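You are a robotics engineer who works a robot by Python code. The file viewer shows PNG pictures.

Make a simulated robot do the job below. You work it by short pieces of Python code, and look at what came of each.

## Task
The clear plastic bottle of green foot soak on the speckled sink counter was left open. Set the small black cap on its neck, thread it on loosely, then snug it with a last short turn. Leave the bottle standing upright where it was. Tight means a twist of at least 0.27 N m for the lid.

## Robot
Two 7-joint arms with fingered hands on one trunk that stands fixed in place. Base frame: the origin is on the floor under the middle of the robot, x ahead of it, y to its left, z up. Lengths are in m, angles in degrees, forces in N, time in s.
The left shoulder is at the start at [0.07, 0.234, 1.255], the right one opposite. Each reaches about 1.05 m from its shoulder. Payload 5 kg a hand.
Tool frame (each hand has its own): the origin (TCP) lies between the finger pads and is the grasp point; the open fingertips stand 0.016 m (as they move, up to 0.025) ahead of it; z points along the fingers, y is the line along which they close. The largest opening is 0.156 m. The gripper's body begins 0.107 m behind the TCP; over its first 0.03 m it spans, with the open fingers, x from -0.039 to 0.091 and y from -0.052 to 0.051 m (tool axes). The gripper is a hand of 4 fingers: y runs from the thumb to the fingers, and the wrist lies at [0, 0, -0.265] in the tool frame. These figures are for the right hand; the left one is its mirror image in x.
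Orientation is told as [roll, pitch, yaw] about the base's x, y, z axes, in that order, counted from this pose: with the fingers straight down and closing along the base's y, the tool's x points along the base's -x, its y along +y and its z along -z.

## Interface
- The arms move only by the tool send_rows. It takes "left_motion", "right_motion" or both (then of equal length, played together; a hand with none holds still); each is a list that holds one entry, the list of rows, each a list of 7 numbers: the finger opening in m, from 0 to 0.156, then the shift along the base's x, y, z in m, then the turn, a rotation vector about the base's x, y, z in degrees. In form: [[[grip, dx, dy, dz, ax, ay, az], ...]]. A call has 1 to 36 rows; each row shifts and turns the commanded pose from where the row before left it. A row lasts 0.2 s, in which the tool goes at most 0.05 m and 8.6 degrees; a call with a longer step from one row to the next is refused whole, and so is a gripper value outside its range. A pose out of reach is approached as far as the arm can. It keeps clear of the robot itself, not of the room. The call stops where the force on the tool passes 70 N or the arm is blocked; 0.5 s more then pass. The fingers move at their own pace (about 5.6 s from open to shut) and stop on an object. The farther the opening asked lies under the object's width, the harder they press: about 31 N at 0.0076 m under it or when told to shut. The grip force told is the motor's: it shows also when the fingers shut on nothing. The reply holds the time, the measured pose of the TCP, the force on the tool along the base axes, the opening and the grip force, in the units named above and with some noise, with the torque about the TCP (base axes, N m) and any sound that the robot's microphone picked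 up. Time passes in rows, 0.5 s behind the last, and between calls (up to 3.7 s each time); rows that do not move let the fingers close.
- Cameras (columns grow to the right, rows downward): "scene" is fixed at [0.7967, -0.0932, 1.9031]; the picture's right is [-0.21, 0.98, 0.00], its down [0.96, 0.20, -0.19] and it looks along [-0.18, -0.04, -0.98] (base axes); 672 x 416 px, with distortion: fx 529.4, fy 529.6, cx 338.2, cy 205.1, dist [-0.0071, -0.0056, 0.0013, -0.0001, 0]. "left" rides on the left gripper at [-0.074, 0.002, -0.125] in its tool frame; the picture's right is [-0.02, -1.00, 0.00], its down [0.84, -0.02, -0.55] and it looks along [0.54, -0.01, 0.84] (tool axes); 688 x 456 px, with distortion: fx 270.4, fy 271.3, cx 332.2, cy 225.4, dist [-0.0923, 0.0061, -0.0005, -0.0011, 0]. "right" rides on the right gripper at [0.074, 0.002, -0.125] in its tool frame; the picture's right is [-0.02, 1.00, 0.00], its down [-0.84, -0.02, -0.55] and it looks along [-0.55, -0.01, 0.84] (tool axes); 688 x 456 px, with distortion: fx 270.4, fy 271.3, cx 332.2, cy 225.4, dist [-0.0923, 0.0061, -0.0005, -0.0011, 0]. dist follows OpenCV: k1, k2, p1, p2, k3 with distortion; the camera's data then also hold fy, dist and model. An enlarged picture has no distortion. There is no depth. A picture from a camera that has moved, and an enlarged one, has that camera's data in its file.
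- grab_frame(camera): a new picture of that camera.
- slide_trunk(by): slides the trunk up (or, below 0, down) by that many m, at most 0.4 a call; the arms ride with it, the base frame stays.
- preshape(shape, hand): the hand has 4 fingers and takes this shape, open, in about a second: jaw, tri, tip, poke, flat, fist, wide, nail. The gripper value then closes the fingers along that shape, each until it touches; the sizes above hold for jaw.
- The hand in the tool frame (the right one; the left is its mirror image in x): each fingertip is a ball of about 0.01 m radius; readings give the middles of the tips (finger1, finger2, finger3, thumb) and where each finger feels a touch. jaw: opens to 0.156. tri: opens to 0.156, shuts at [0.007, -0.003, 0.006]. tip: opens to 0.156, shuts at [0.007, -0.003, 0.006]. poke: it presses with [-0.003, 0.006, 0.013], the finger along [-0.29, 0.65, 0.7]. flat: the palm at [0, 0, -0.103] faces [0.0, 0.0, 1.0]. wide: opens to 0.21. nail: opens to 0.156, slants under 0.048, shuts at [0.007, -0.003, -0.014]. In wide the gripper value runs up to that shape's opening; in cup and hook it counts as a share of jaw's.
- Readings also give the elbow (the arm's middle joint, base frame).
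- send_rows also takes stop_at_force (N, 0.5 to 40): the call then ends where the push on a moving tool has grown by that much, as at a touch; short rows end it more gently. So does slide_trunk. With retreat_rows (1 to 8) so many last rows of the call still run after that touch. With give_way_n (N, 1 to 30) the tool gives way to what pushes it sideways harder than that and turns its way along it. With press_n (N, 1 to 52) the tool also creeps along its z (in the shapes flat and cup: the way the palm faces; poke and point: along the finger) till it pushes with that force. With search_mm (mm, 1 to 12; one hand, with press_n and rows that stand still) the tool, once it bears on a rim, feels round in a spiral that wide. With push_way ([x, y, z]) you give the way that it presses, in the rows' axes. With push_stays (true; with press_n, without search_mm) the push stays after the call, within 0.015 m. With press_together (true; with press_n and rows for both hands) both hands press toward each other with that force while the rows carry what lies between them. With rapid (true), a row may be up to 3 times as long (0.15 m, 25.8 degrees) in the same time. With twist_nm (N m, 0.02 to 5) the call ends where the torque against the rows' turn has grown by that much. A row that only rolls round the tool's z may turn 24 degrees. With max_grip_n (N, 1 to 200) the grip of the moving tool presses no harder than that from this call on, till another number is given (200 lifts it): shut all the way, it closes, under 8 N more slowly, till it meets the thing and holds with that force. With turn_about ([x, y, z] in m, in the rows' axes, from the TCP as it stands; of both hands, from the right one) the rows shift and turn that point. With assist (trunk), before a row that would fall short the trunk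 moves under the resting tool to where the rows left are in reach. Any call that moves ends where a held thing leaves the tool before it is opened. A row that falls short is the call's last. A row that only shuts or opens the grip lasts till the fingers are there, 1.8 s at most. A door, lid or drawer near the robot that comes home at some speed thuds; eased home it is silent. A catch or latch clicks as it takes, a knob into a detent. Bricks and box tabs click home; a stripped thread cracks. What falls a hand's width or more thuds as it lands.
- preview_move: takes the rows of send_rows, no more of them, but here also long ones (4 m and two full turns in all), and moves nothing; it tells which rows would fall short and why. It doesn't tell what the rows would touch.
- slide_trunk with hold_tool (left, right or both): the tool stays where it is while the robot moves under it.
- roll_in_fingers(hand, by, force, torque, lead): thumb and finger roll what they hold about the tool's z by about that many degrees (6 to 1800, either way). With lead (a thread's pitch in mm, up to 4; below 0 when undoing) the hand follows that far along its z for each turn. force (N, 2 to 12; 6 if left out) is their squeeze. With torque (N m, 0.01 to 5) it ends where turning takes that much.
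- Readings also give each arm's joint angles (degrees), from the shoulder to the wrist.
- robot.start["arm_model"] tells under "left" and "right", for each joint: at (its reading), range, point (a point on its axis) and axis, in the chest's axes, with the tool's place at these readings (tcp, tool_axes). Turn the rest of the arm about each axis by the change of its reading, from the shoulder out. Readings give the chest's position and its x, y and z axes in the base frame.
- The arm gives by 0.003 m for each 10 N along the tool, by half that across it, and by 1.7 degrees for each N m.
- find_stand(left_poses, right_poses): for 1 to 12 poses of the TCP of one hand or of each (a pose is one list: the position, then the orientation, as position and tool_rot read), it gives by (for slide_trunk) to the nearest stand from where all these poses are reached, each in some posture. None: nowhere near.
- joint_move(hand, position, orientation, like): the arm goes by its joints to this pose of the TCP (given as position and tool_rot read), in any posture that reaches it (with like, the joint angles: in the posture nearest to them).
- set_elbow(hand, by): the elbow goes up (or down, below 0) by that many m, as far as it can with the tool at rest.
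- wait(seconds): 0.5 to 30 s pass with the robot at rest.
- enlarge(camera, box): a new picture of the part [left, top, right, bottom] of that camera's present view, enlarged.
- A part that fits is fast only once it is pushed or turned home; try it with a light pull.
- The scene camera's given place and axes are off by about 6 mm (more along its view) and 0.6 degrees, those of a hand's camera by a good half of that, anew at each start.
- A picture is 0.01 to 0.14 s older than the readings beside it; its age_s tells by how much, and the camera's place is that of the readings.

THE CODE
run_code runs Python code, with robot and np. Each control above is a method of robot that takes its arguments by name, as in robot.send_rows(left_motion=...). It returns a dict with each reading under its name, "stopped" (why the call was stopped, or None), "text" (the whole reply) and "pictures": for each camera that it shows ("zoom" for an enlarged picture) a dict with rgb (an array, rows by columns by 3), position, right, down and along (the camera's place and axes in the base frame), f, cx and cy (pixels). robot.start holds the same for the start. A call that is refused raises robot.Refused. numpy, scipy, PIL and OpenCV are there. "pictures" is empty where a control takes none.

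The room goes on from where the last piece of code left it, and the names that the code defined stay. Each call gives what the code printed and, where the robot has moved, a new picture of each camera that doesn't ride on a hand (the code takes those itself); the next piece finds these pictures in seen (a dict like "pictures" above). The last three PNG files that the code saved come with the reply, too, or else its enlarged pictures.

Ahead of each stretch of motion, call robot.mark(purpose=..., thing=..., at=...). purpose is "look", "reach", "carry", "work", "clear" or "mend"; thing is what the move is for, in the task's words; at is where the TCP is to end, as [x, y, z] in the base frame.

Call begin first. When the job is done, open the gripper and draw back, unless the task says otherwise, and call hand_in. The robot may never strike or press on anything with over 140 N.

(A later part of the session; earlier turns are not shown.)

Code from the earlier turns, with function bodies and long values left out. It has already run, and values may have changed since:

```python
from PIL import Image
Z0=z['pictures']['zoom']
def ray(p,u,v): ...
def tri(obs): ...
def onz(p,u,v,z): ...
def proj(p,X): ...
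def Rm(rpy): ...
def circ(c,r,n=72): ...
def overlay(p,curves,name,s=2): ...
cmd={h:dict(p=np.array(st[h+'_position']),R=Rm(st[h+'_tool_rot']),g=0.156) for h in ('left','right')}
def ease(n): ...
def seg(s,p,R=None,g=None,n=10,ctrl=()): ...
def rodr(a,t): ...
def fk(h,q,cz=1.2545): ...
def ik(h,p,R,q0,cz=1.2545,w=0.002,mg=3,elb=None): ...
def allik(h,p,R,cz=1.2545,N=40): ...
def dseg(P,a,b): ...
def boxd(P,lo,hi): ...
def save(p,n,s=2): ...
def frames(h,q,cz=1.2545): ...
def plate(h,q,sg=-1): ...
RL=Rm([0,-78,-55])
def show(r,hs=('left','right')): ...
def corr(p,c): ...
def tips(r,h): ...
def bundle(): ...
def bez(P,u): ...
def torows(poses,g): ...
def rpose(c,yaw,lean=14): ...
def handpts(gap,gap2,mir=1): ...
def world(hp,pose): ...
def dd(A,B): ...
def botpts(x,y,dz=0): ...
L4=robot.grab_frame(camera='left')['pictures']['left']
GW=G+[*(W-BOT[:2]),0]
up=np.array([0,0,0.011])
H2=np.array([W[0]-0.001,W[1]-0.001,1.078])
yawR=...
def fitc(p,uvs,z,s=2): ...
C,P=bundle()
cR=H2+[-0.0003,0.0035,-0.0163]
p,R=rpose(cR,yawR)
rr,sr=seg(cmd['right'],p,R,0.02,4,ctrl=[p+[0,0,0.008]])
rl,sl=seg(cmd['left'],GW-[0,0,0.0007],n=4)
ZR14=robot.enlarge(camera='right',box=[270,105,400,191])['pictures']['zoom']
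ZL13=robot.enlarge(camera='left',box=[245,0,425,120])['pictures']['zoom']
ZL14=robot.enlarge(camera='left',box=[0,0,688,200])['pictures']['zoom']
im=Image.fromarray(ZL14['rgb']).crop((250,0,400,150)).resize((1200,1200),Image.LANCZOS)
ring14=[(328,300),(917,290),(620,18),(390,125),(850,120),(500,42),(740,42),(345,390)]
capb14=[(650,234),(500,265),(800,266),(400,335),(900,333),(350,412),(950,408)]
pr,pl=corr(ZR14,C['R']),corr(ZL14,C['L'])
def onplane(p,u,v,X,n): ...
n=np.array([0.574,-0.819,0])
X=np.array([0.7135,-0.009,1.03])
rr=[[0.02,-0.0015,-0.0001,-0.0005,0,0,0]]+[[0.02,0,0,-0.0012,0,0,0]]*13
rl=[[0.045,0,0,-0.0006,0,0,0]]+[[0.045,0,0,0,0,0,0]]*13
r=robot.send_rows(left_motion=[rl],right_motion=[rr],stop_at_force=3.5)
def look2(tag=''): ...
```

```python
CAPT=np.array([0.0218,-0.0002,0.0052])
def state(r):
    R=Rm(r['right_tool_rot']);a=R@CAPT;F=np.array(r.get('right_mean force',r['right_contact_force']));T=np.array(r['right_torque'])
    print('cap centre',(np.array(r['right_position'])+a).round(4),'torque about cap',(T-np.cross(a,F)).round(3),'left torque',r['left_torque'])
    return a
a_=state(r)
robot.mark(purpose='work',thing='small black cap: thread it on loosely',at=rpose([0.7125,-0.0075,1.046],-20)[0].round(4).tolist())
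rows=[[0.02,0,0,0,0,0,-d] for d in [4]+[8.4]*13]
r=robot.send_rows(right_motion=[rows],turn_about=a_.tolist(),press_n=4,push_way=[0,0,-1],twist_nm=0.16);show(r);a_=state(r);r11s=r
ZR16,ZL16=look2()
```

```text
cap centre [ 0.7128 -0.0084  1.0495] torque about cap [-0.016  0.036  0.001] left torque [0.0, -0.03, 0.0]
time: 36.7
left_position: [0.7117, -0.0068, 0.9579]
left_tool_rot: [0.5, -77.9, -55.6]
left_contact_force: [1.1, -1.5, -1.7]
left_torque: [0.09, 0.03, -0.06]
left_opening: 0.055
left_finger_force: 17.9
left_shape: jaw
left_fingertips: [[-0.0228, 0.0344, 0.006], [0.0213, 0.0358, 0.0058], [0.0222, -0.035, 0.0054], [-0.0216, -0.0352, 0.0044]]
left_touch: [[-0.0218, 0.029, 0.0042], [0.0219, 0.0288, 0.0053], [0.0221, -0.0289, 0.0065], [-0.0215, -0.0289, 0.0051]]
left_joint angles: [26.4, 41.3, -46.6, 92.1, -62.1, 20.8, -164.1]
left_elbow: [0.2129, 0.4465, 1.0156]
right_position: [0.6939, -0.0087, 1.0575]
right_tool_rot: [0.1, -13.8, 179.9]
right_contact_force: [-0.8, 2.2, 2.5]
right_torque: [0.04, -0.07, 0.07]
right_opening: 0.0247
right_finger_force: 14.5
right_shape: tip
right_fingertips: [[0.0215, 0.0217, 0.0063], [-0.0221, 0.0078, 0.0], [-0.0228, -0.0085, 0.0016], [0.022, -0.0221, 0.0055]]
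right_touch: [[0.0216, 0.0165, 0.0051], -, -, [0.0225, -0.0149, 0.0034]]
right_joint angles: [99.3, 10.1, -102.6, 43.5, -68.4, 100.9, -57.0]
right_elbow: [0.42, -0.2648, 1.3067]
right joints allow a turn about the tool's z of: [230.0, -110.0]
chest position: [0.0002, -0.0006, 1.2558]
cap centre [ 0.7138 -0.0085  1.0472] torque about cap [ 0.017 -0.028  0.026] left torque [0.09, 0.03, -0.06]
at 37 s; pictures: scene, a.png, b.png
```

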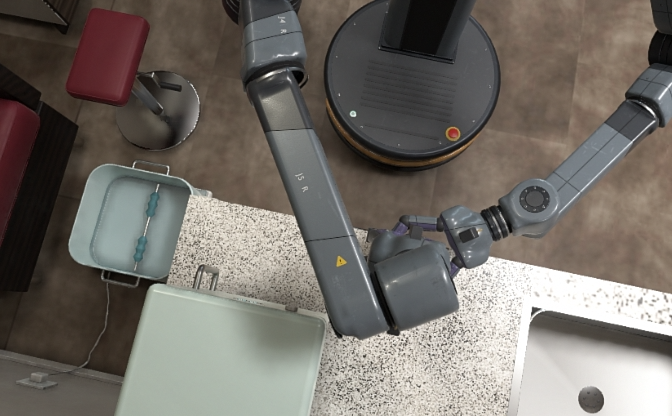

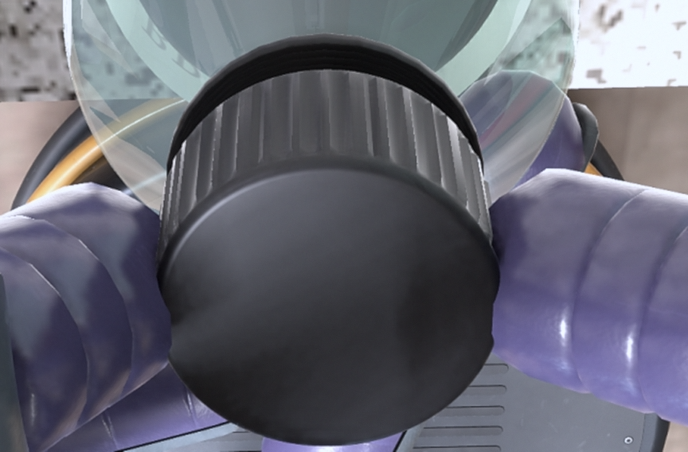

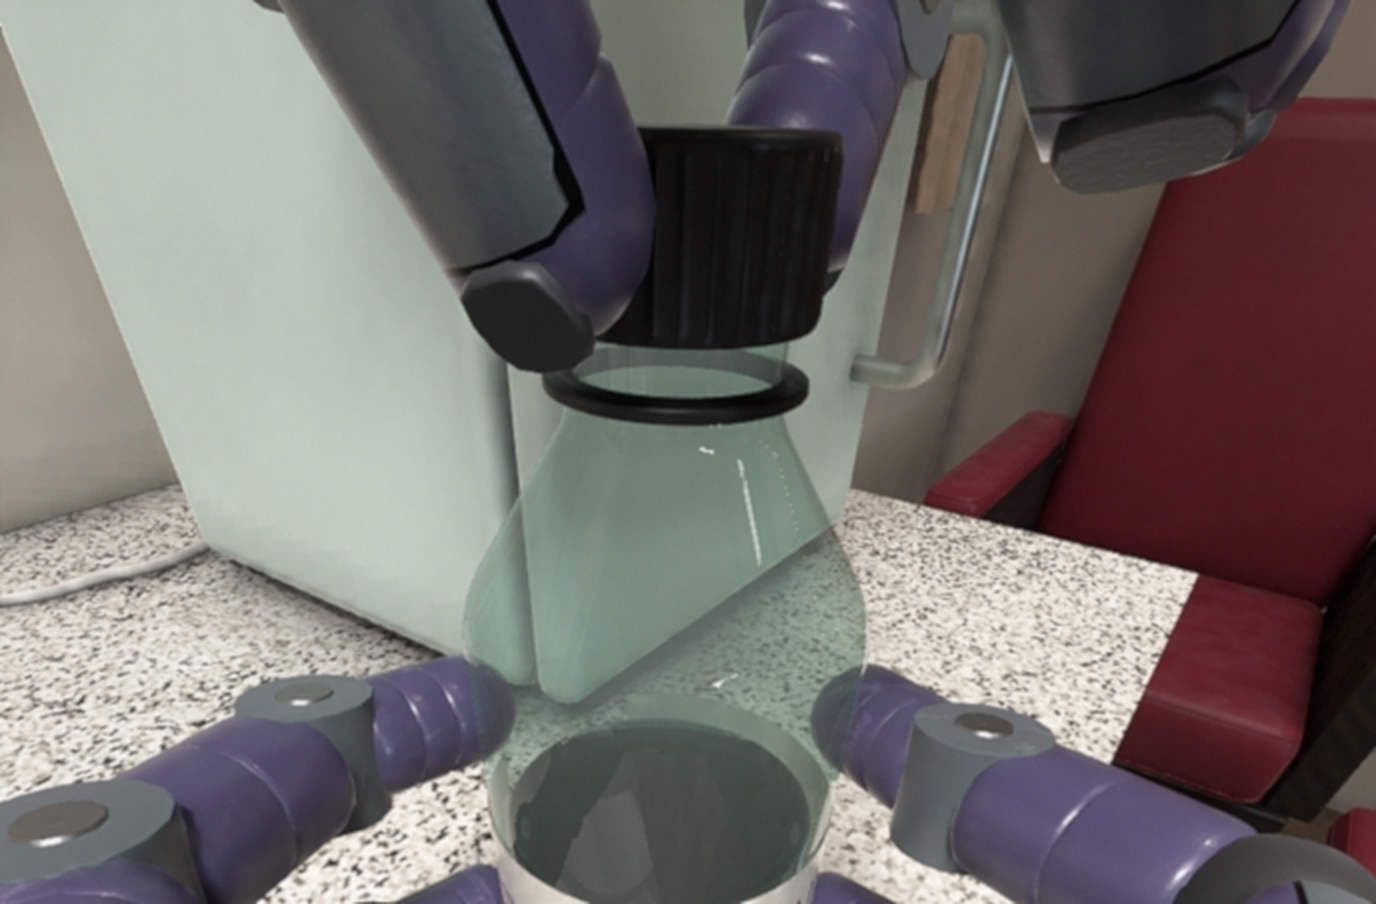

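```python
CAPT=np.array([0.022,0.0006,0.005]);a_=state(r)
rows=[[0.02,-0.0001*(i<4),0.00025*(i<4),0,0,0,-d] for i,d in enumerate([5]+[8.4]*16+[6]*12)]
r=robot.send_rows(right_motion=[rows],turn_about=a_.tolist(),press_n=3,push_way=[0,0,-1],twist_nm=0.13);show(r);a_=state(r);r12s=r
ZR17,ZL17=look2()
```

```text
cap centre [ 0.7141 -0.0093  1.0474] torque about cap [ 0.019 -0.028  0.026] left torque [0.09, 0.03, -0.06]
time: 41.3
left_position: [0.7118, -0.0058, 0.9579]
left_tool_rot: [0.8, -77.6, -56.6]
left_contact_force: [-0.1, 0.5, -2.4]
left_torque: [0.1, -0.01, -0.21]
left_opening: 0.055
left_finger_force: 17.9
left_shape: jaw
left_fingertips: [[-0.0227, 0.0361, 0.0058], [0.0213, 0.0358, 0.0058], [0.0222, -0.035, 0.0054], [-0.0216, -0.0352, 0.0044]]
left_touch: [[-0.0221, 0.0288, 0.0055], [0.0217, 0.0291, 0.0045], [0.0224, -0.0281, 0.0064], [-0.022, -0.0295, 0.0033]]
left_joint angles: [26.6, 41.2, -46.5, 91.7, -61.8, 21.8, -164.5]
left_elbow: [0.2156, 0.4456, 1.0123]
right_position: [0.732, -0.0008, 1.0557]
right_tool_rot: [0.5, -13.8, 27.0]
right_contact_force: [0.2, 1.2, 1.4]
right_torque: [0.03, 0.02, 0.16]
right_opening: 0.0248
right_finger_force: 15.6
right_shape: tip
right_fingertips: [[0.0219, 0.0226, 0.0053], [-0.0221, 0.0078, 0.0], [-0.0228, -0.0085, 0.0016], [0.0207, -0.0222, 0.0051]]
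right_touch: [[0.0213, 0.0158, 0.0051], -, -, [0.0218, -0.015, 0.0042]]
right_joint angles: [106.9, 23.5, -108.1, 69.8, -75.1, 71.9, 106.7]
right_elbow: [0.3916, -0.3456, 1.3435]
right joints allow a turn about the tool's z of: [70.0, -280.0]
chest position: [0.0003, -0.0007, 1.2536]
stopped in row 21 (right hand): the torque grew by the amount asked; the commanded pose is now the measured one
cap centre [ 0.7137 -0.0094  1.0456] torque about cap [ 0.03  -0.004  0.18 ] left torque [0.1, -0.01, -0.21]
at 41 s; pictures: scene, a.png, b.png
```

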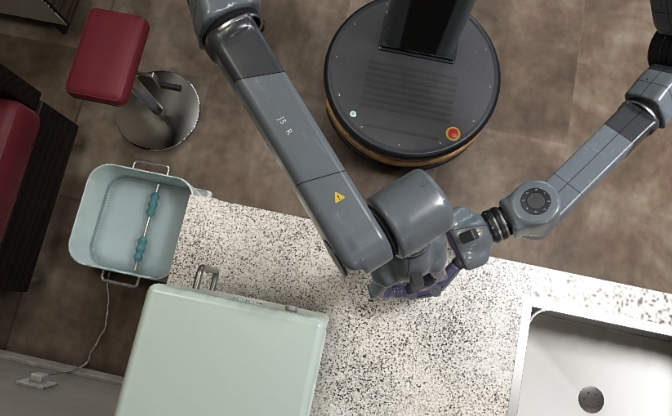

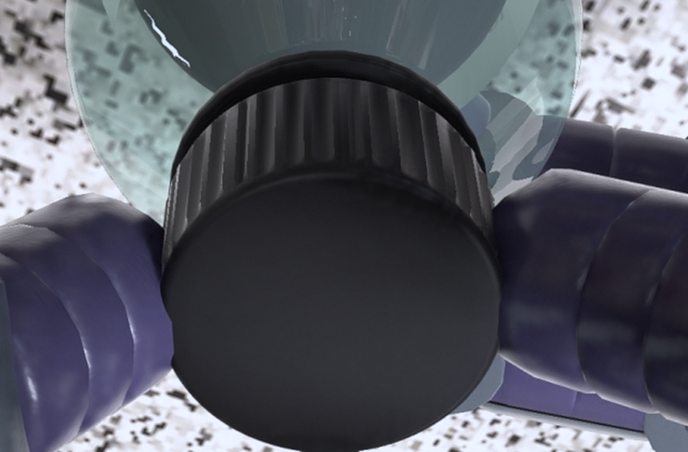

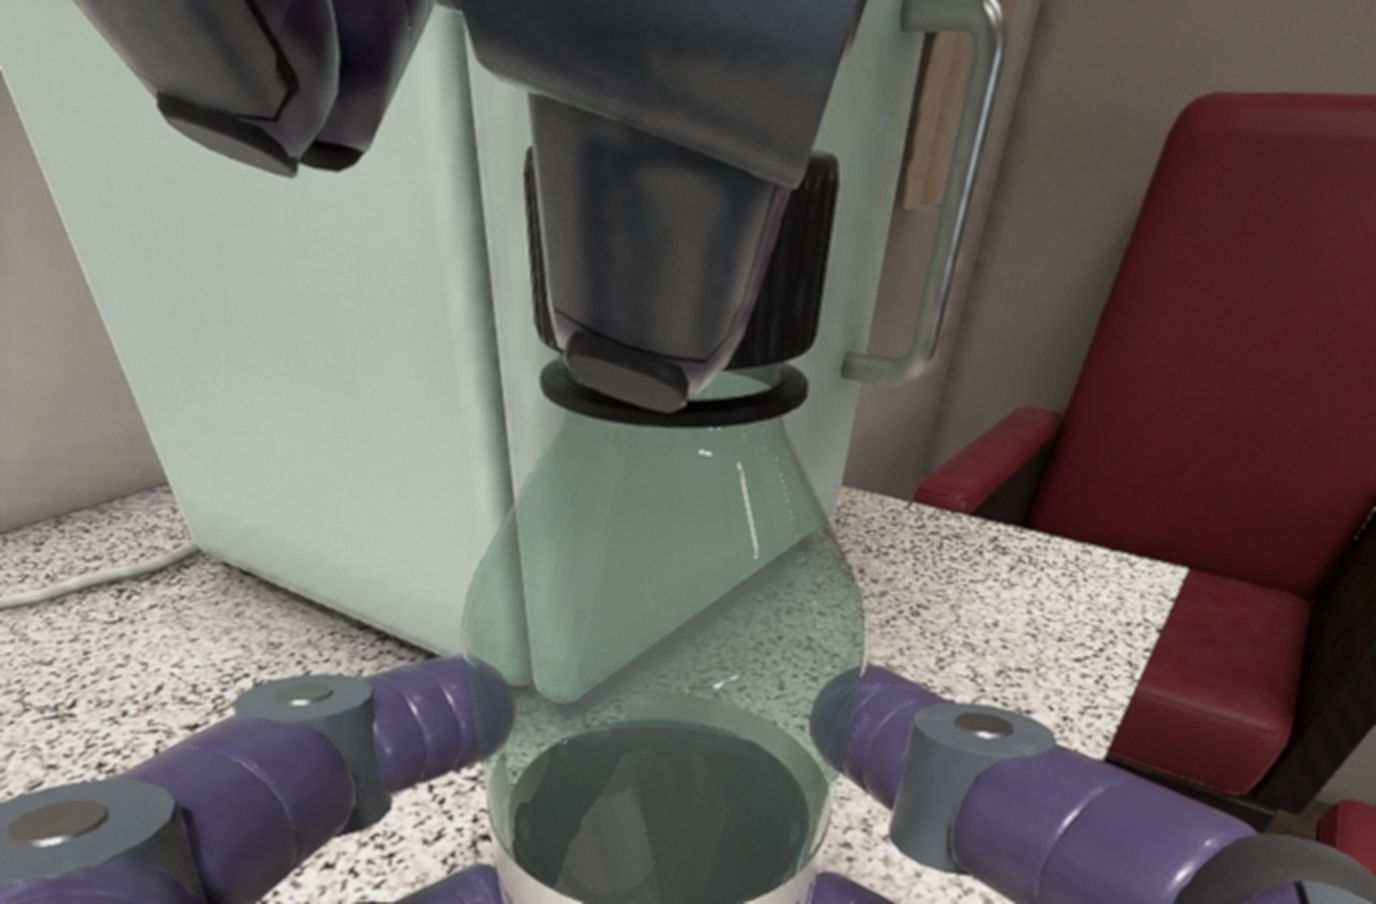

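```python
LB0=robot.enlarge(camera='left',box=[250,200,420,330])['pictures']['zoom']
robot.mark(purpose='work',thing='small black cap: snug it with a last short turn',at=rpose([0.7137,-0.0094,1.0455],10)[0].round(4).tolist())
rows=[[0.02,0,0,0,0,0,-d] for d in [1]+[2]*17]
r=robot.send_rows(right_motion=[rows],turn_about=a_.tolist(),twist_nm=0.19,max_grip_n=24);show(r);a_=state(r);r13s=r
ZR18,ZL18=look2()
LB1=robot.enlarge(camera='left',box=[250,200,420,330])['pictures']['zoom']
Image.fromarray(np.hstack([LB0['rgb'],LB1['rgb']])).save('c.png')
Image.fromarray(np.hstack([ZR17['rgb'],ZR18['rgb']])).save('a.png')
```

```text
time: 47.4
left_position: [0.7117, -0.006, 0.9577]
left_tool_rot: [0.6, -77.6, -56.2]
left_contact_force: [0.6, -0.4, -0.7]
left_torque: [0.05, 0.06, -0.28]
left_opening: 0.055
left_finger_force: 18.0
left_shape: jaw
left_fingertips: [[-0.0227, 0.0361, 0.0058], [0.0213, 0.0358, 0.0058], [0.0222, -0.035, 0.0054], [-0.0216, -0.0352, 0.0044]]
left_touch: [[-0.0222, 0.0287, 0.0066], [0.0223, 0.0303, 0.006], [0.0221, -0.0282, 0.0062], [-0.0233, -0.0276, 0.0046]]
left_joint angles: [26.7, 41.3, -46.7, 91.8, -62.0, 21.5, -164.1]
left_elbow: [0.2171, 0.447, 1.0131]
right_position: [0.7339, -0.0067, 1.0561]
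right_tool_rot: [0.4, -13.7, 2.4]
right_contact_force: [-1.2, 1.0, -0.2]
right_torque: [-0.01, 0.01, 0.3]
right_opening: 0.0241
right_finger_force: 16.6
right_shape: tip
right_fingertips: [[0.0227, 0.0225, 0.0062], [-0.0214, 0.0074, 0.0005], [-0.022, -0.0068, 0.0008], [0.0221, -0.022, 0.0047]]
right_touch: [[0.0222, 0.0163, 0.0056], -, -, [0.0222, -0.0147, 0.0053]]
right_joint angles: [109.3, 21.0, -111.0, 69.5, -77.4, 73.7, 133.4]
right_elbow: [0.3923, -0.3313, 1.3576]
right joints allow a turn about the tool's z of: [40.0, -300.0]
chest position: [-0.0002, -0.0002, 1.2537]
stopped in row 15 (right hand): the torque grew by the amount asked; the commanded pose is now the measured one
cap centre [ 0.7137 -0.0069  1.046 ] torque about cap [-0.02   0.002  0.32 ] left torque [0.05, 0.06, -0.28]
at 47 s; pictures: scene, b.png, c.png, a.png
```

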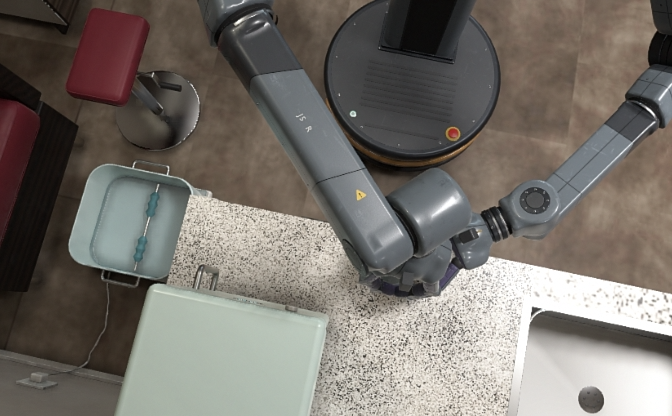

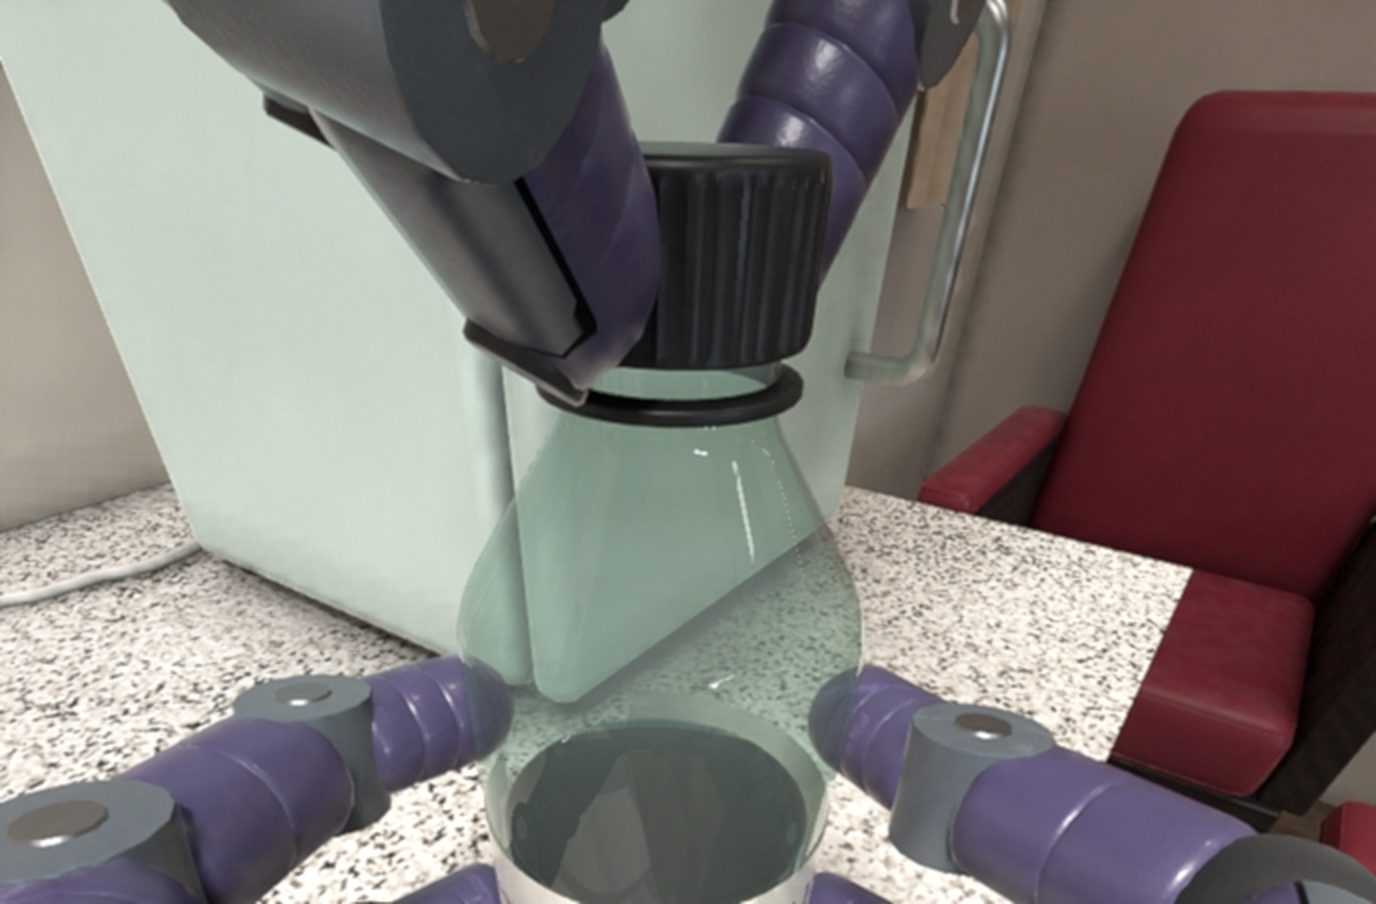

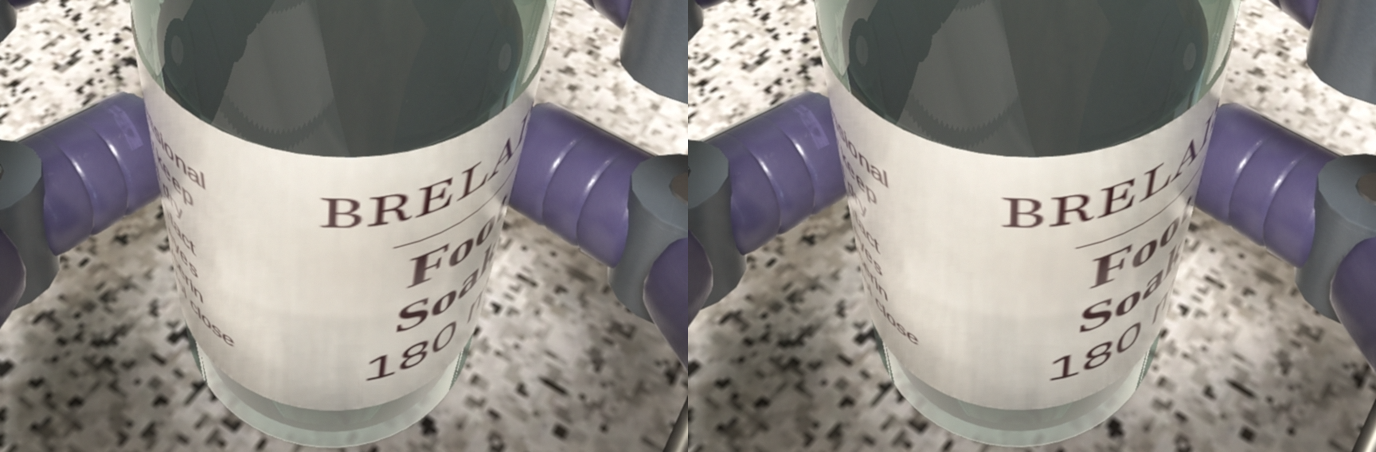

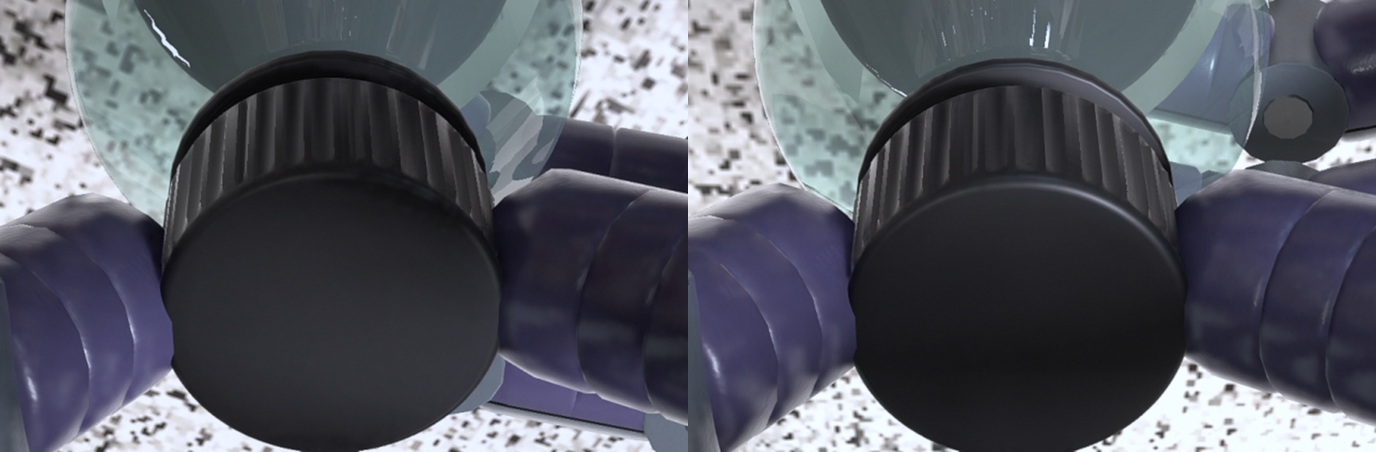

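```python
r=robot.wait(seconds=0.5);show(r);a_=state(r)
```

```text
time: 47.9
left_position: [0.7117, -0.0059, 0.9577]
left_tool_rot: [0.6, -77.6, -56.2]
left_contact_force: [1.1, 0.0, 0.1]
left_mean force: [0.75, -0.36, -0.09]
left_torque: [0.07, 0.03, -0.3]
left_opening: 0.055
left_finger_force: 17.3
left_shape: jaw
left_fingertips: [[-0.0227, 0.0361, 0.0058], [0.0213, 0.0358, 0.0058], [0.0222, -0.035, 0.0054], [-0.0216, -0.0352, 0.0044]]
left_touch: [[-0.0227, 0.0293, 0.0064], [0.0219, 0.0304, 0.0057], [0.0227, -0.0278, 0.0063], [-0.0222, -0.0277, 0.0042]]
left_joint angles: [26.7, 41.3, -46.7, 91.8, -62.1, 21.4, -164.1]
left_elbow: [0.2171, 0.447, 1.0131]
right_position: [0.7339, -0.0065, 1.0561]
right_tool_rot: [0.4, -13.7, 2.4]
right_contact_force: [-1.0, 1.0, 0.1]
right_mean force: [-0.65, 0.14, 0.7]
right_torque: [-0.03, 0.05, 0.33]
right_opening: 0.0241
right_finger_force: 17.2
right_shape: tip
right_fingertips: [[0.0227, 0.0225, 0.0062], [-0.0214, 0.0074, 0.0005], [-0.022, -0.0068, 0.0008], [0.0221, -0.022, 0.0047]]
right_touch: [[0.0216, 0.0167, 0.0055], -, -, [0.0218, -0.015, 0.0043]]
right_joint angles: [109.3, 20.9, -111.0, 69.5, -77.4, 73.7, 133.4]
right_elbow: [0.3923, -0.3313, 1.3576]
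chest position: [0.0006, 0.0005, 1.2557]
cap centre [ 0.7137 -0.0067  1.046 ] torque about cap [-0.031  0.029  0.333] left torque [0.07, 0.03, -0.3]
at 48 s; pictures: scene
```

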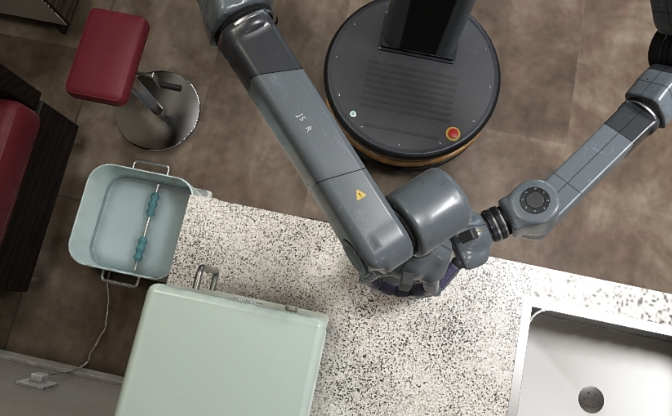

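```python
cmd['right']=dict(p=np.array(r['right_position']),R=Rm(r['right_tool_rot']),g=0.02)
p0=cmd['right']['p'];E=np.array([0.62,-0.11,1.16])
rr,sr=seg(cmd['right'],E,None,0.05,9,ctrl=[p0+[0,0,0.06],p0+[-0.02,-0.02,0.10]])
rr=[[0.05,0,0,0,0,0,0]]+rr
pv=robot.preview_move(right_motion=[rr])['text'];print(pv)
if 'short' not in pv:
    robot.mark(purpose='clear',thing='small black cap',at=E.tolist())
    r=robot.send_rows(right_motion=[rr]);show(r);cmd['right']=sr
    ZL19=robot.enlarge(camera='left',box=[130,0,550,200])['pictures']['zoom'];save(ZL19,'b')
    R6=robot.grab_frame(camera='right')['pictures']['right'];save(R6,'a',1)
```

```text
every row is in reach
right fingertips at the last pose, as now bent (base frame): [[0.599, -0.09, 1.149], [0.641, -0.104, 1.164], [0.641, -0.118, 1.164], [0.6, -0.134, 1.15]]
time: 51.2
left_position: [0.7121, -0.0061, 0.9578]
left_tool_rot: [0.5, -77.7, -55.7]
left_contact_force: [-0.5, -0.3, -1.3]
left_torque: [-0.02, 0.02, -0.02]
left_opening: 0.0542
left_finger_force: 18.3
left_shape: jaw
left_fingertips: [[-0.0219, 0.0354, 0.0059], [0.0213, 0.0358, 0.0058], [0.0222, -0.035, 0.0054], [-0.0216, -0.0352, 0.0044]]
left_touch: [[-0.0221, 0.0296, 0.0047], [0.0218, 0.0293, 0.006], [0.0218, -0.0278, 0.0067], [-0.0222, -0.0291, 0.0051]]
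left_joint angles: [26.8, 41.4, -46.9, 92.0, -62.3, 21.1, -163.6]
left_elbow: [0.2161, 0.4478, 1.0149]
right_position: [0.62, -0.1104, 1.1596]
right_tool_rot: [0.4, -13.8, 2.4]
right_contact_force: [-0.1, 0.5, 1.1]
right_torque: [-0.01, -0.02, -0.01]
right_opening: 0.0504
right_finger_force: 0.1
right_shape: tip
right_fingertips: [[0.0219, 0.0345, 0.0056], [-0.0218, 0.0339, 0.0051], [-0.0222, -0.0342, 0.0062], [0.0216, -0.0348, 0.0064]]
right_joint angles: [123.1, 44.1, -108.9, 96.1, -76.2, 82.8, 136.5]
right_elbow: [0.3044, -0.4543, 1.3965]
right joints allow a turn about the tool's z of: [30.0, -310.0]
chest position: [0.001, 0.0001, 1.2554]
at 51 s; pictures: scene, b.png, a.png
```

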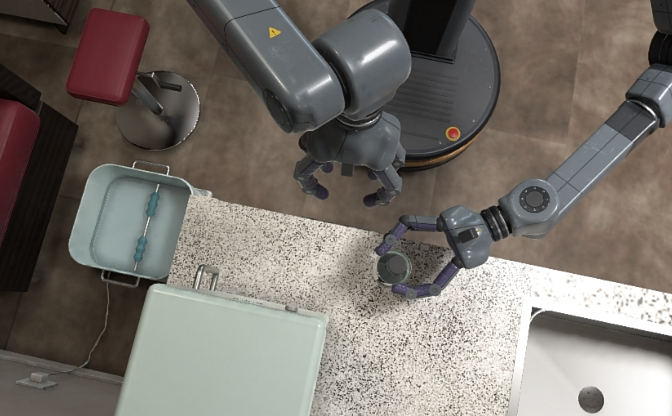

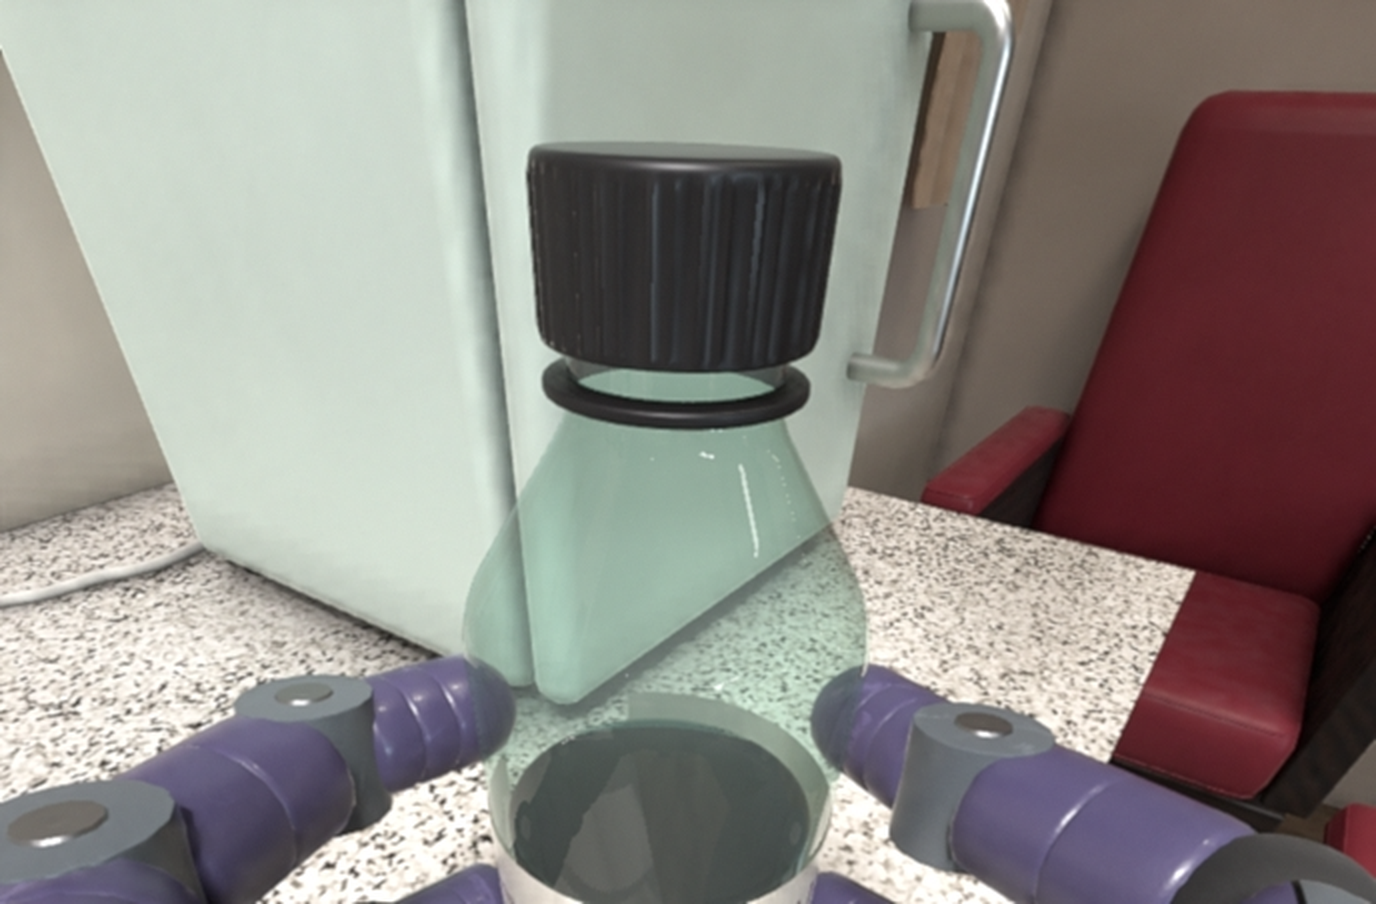

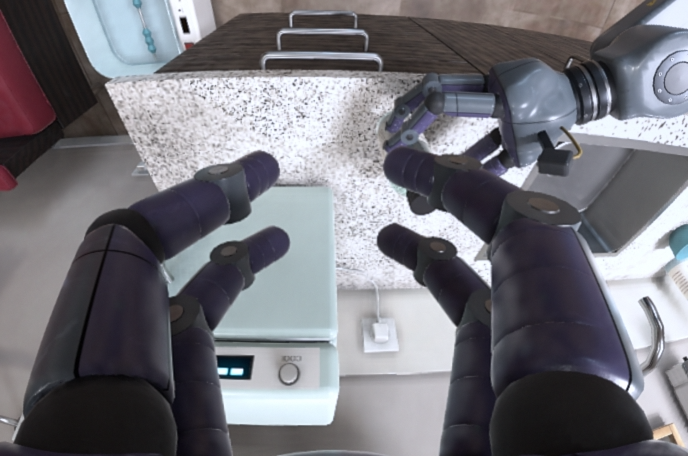

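```python
p0=np.array(r['left_position']);G2=np.array([0.8422,-0.0437,p0[2]-0.0003])
lp=bez([p0,p0+up*1.3,p0+up*.6,G2+up*.6+[-0.02,0.02,0],G2+up*1.3,G2],ease(13))
rl=torows([(p,RL) for p in lp],0.045)
pv=robot.preview_move(left_motion=[rl])['text'];print(pv)
if 'short' not in pv:
    robot.mark(purpose='carry',thing='bottle of foot soak, back to where it stood',at=G2.round(4).tolist())
    r=robot.send_rows(left_motion=[rl]);show(r,['left'])
    Z1=robot.enlarge(camera='scene',box=[310,265,410,375])['pictures']['zoom']
    Image.fromarray(np.hstack([Z0['rgb'],Z1['rgb']])).save('a.png')
    L7=robot.grab_frame(camera='left')['pictures']['left'];Image.fromarray(np.hstack([L4['rgb'],L7['rgb']])).save('b.png')
```

```text
every row is in reach
left fingertips at the last pose, as now bent (base frame): [[0.877, -0.033, 0.978], [0.873, -0.025, 0.935], [0.814, -0.065, 0.935], [0.819, -0.072, 0.978]]
time: 54.3
left_position: [0.8422, -0.0444, 0.9581]
left_tool_rot: [0.2, -77.7, -55.6]
left_contact_force: [-1.6, -0.5, -0.8]
left_torque: [-0.02, 0.07, -0.03]
left_opening: 0.0542
left_finger_force: 18.1
left_shape: jaw
left_fingertips: [[-0.0219, 0.0354, 0.0059], [0.0213, 0.0358, 0.0058], [0.0222, -0.035, 0.0054], [-0.0216, -0.0352, 0.0044]]
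left_touch: [[-0.0216, 0.0292, 0.0057], [0.0225, 0.0286, 0.0063], [0.0214, -0.0283, 0.0067], [-0.0217, -0.0294, 0.0043]]
left_joint angles: [41.5, 22.2, -47.3, 62.2, -60.5, 30.3, -171.4]
left_elbow: [0.3048, 0.343, 1.0176]
left joints allow a turn about the tool's z of: [0.0, -360.0]
chest position: [0.0007, 0.0004, 1.2555]
at 54 s; pictures: scene, a.png, b.png
```

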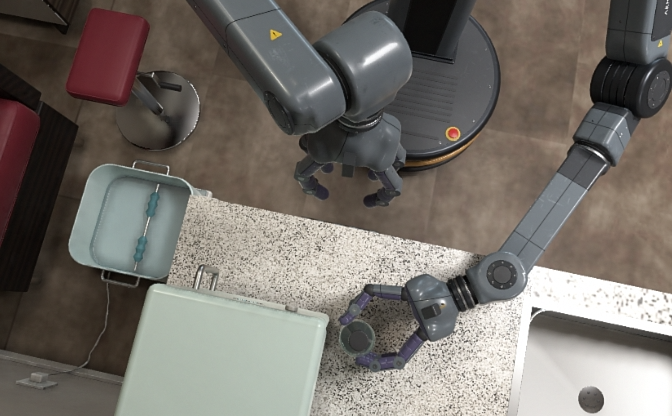

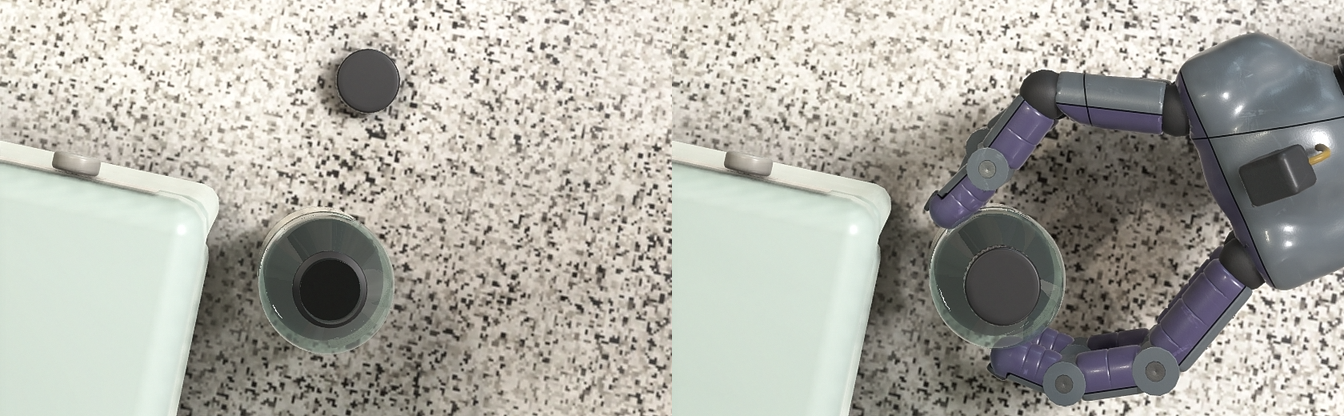

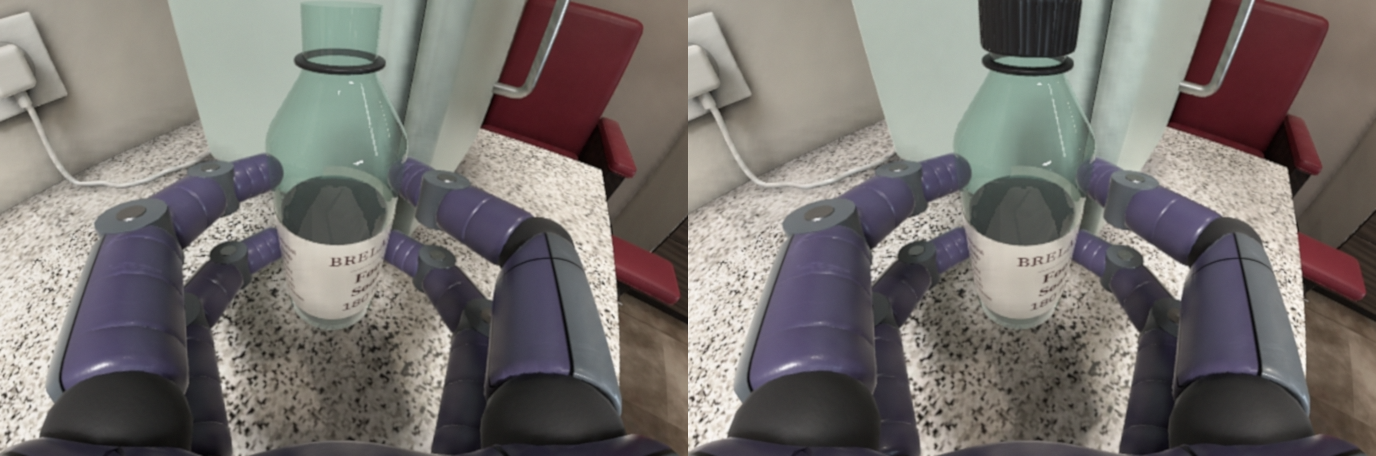

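```python
p0=np.array(r['left_position']);E=np.array([0.76,0.10,1.02])
lp=bez([p0,p0-0.06*RL[:,2],p0-0.11*RL[:,2],E],ease(9))
rl=[[0.078,0,0,0,0,0,0]]+torows([(p,RL) for p in lp],0.078)
pv=robot.preview_move(left_motion=[rl])['text'];print(pv)
if 'short' not in pv:
    robot.mark(purpose='clear',thing='bottle of foot soak',at=E.tolist())
    r=robot.send_rows(left_motion=[rl]);show(r)
    Z1=robot.enlarge(camera='scene',box=[310,265,410,375])['pictures']['zoom']
    Image.fromarray(np.hstack([Z0['rgb'],Z1['rgb']])).save('a.png')
    save(robot.enlarge(camera='left',box=[170,0,540,245])['pictures']['zoom'],'b')
```

```text
every row is in reach
left fingertips at the last pose, as now bent (base frame): [[0.795, 0.111, 1.04], [0.79, 0.119, 0.997], [0.732, 0.079, 0.997], [0.736, 0.072, 1.04]]
time: 57.7
left_position: [0.7613, 0.1005, 1.0192]
left_tool_rot: [0.3, -77.8, -55.8]
left_contact_force: [0.5, -0.4, -0.1]
left_torque: [-0.01, 0.04, 0.0]
left_opening: 0.0767
left_finger_force: 0.0
left_shape: jaw
left_fingertips: [[-0.0222, 0.0475, 0.0062], [0.0226, 0.0475, 0.0057], [0.0217, -0.0485, 0.0059], [-0.0216, -0.0477, 0.007]]
left_joint angles: [30.3, 46.6, -39.0, 86.8, -55.7, 33.6, -164.9]
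left_elbow: [0.2202, 0.4731, 1.0459]
right_position: [0.6202, -0.1103, 1.1598]
right_tool_rot: [0.4, -13.7, 2.5]
right_contact_force: [1.0, -0.6, -0.4]
right_torque: [0.0, 0.01, 0.0]
right_opening: 0.0504
right_finger_force: 0.0
right_shape: tip
right_fingertips: [[0.0219, 0.0345, 0.0056], [-0.0218, 0.0339, 0.0051], [-0.0222, -0.0342, 0.0062], [0.0216, -0.0348, 0.0064]]
right_joint angles: [123.0, 44.0, -108.9, 95.9, -76.1, 82.9, 136.5]
right_elbow: [0.3059, -0.4574, 1.397]
left joints allow a turn about the tool's z of: [10.0, -360.0]
chest position: [0.0003, -0.0012, 1.2562]
at 58 s; pictures: scene, a.png, b.png
```

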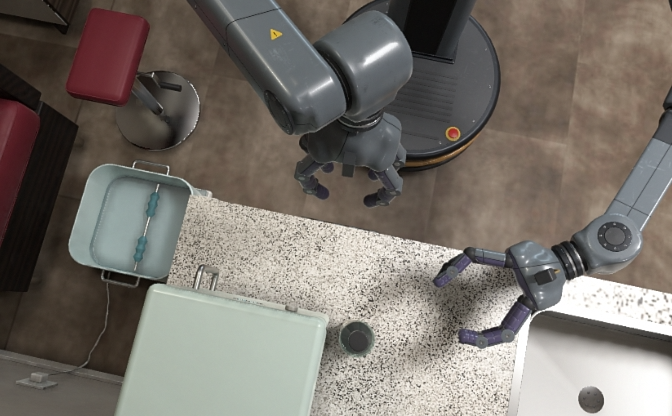

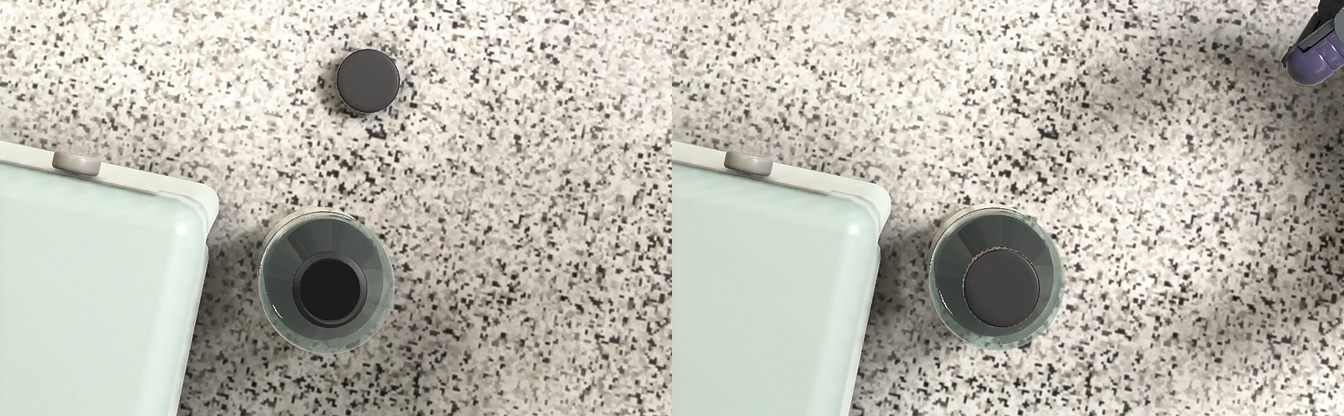

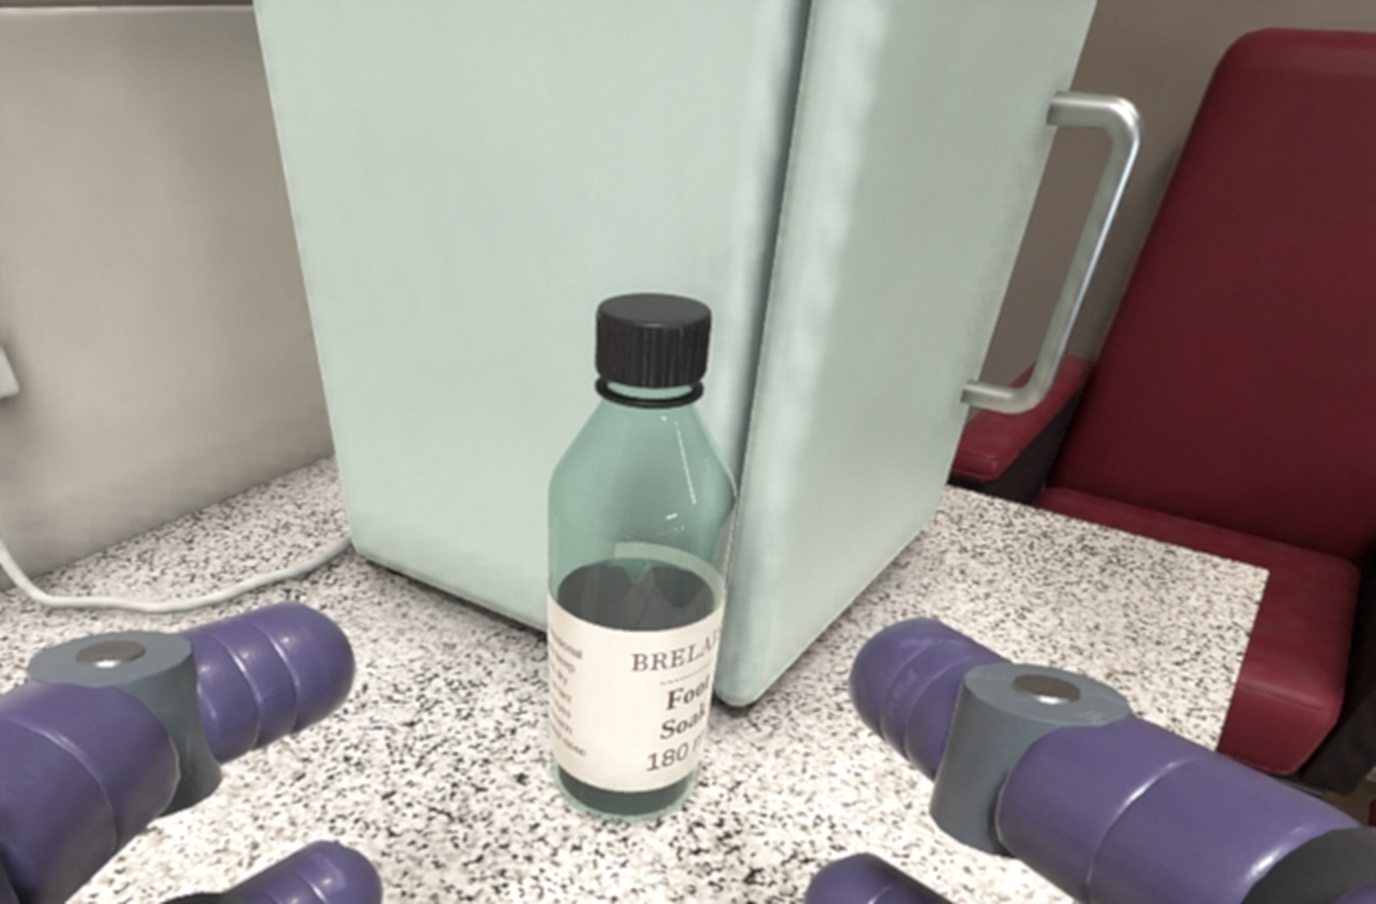

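Request:
hand_in()

```text
Handed in.
```

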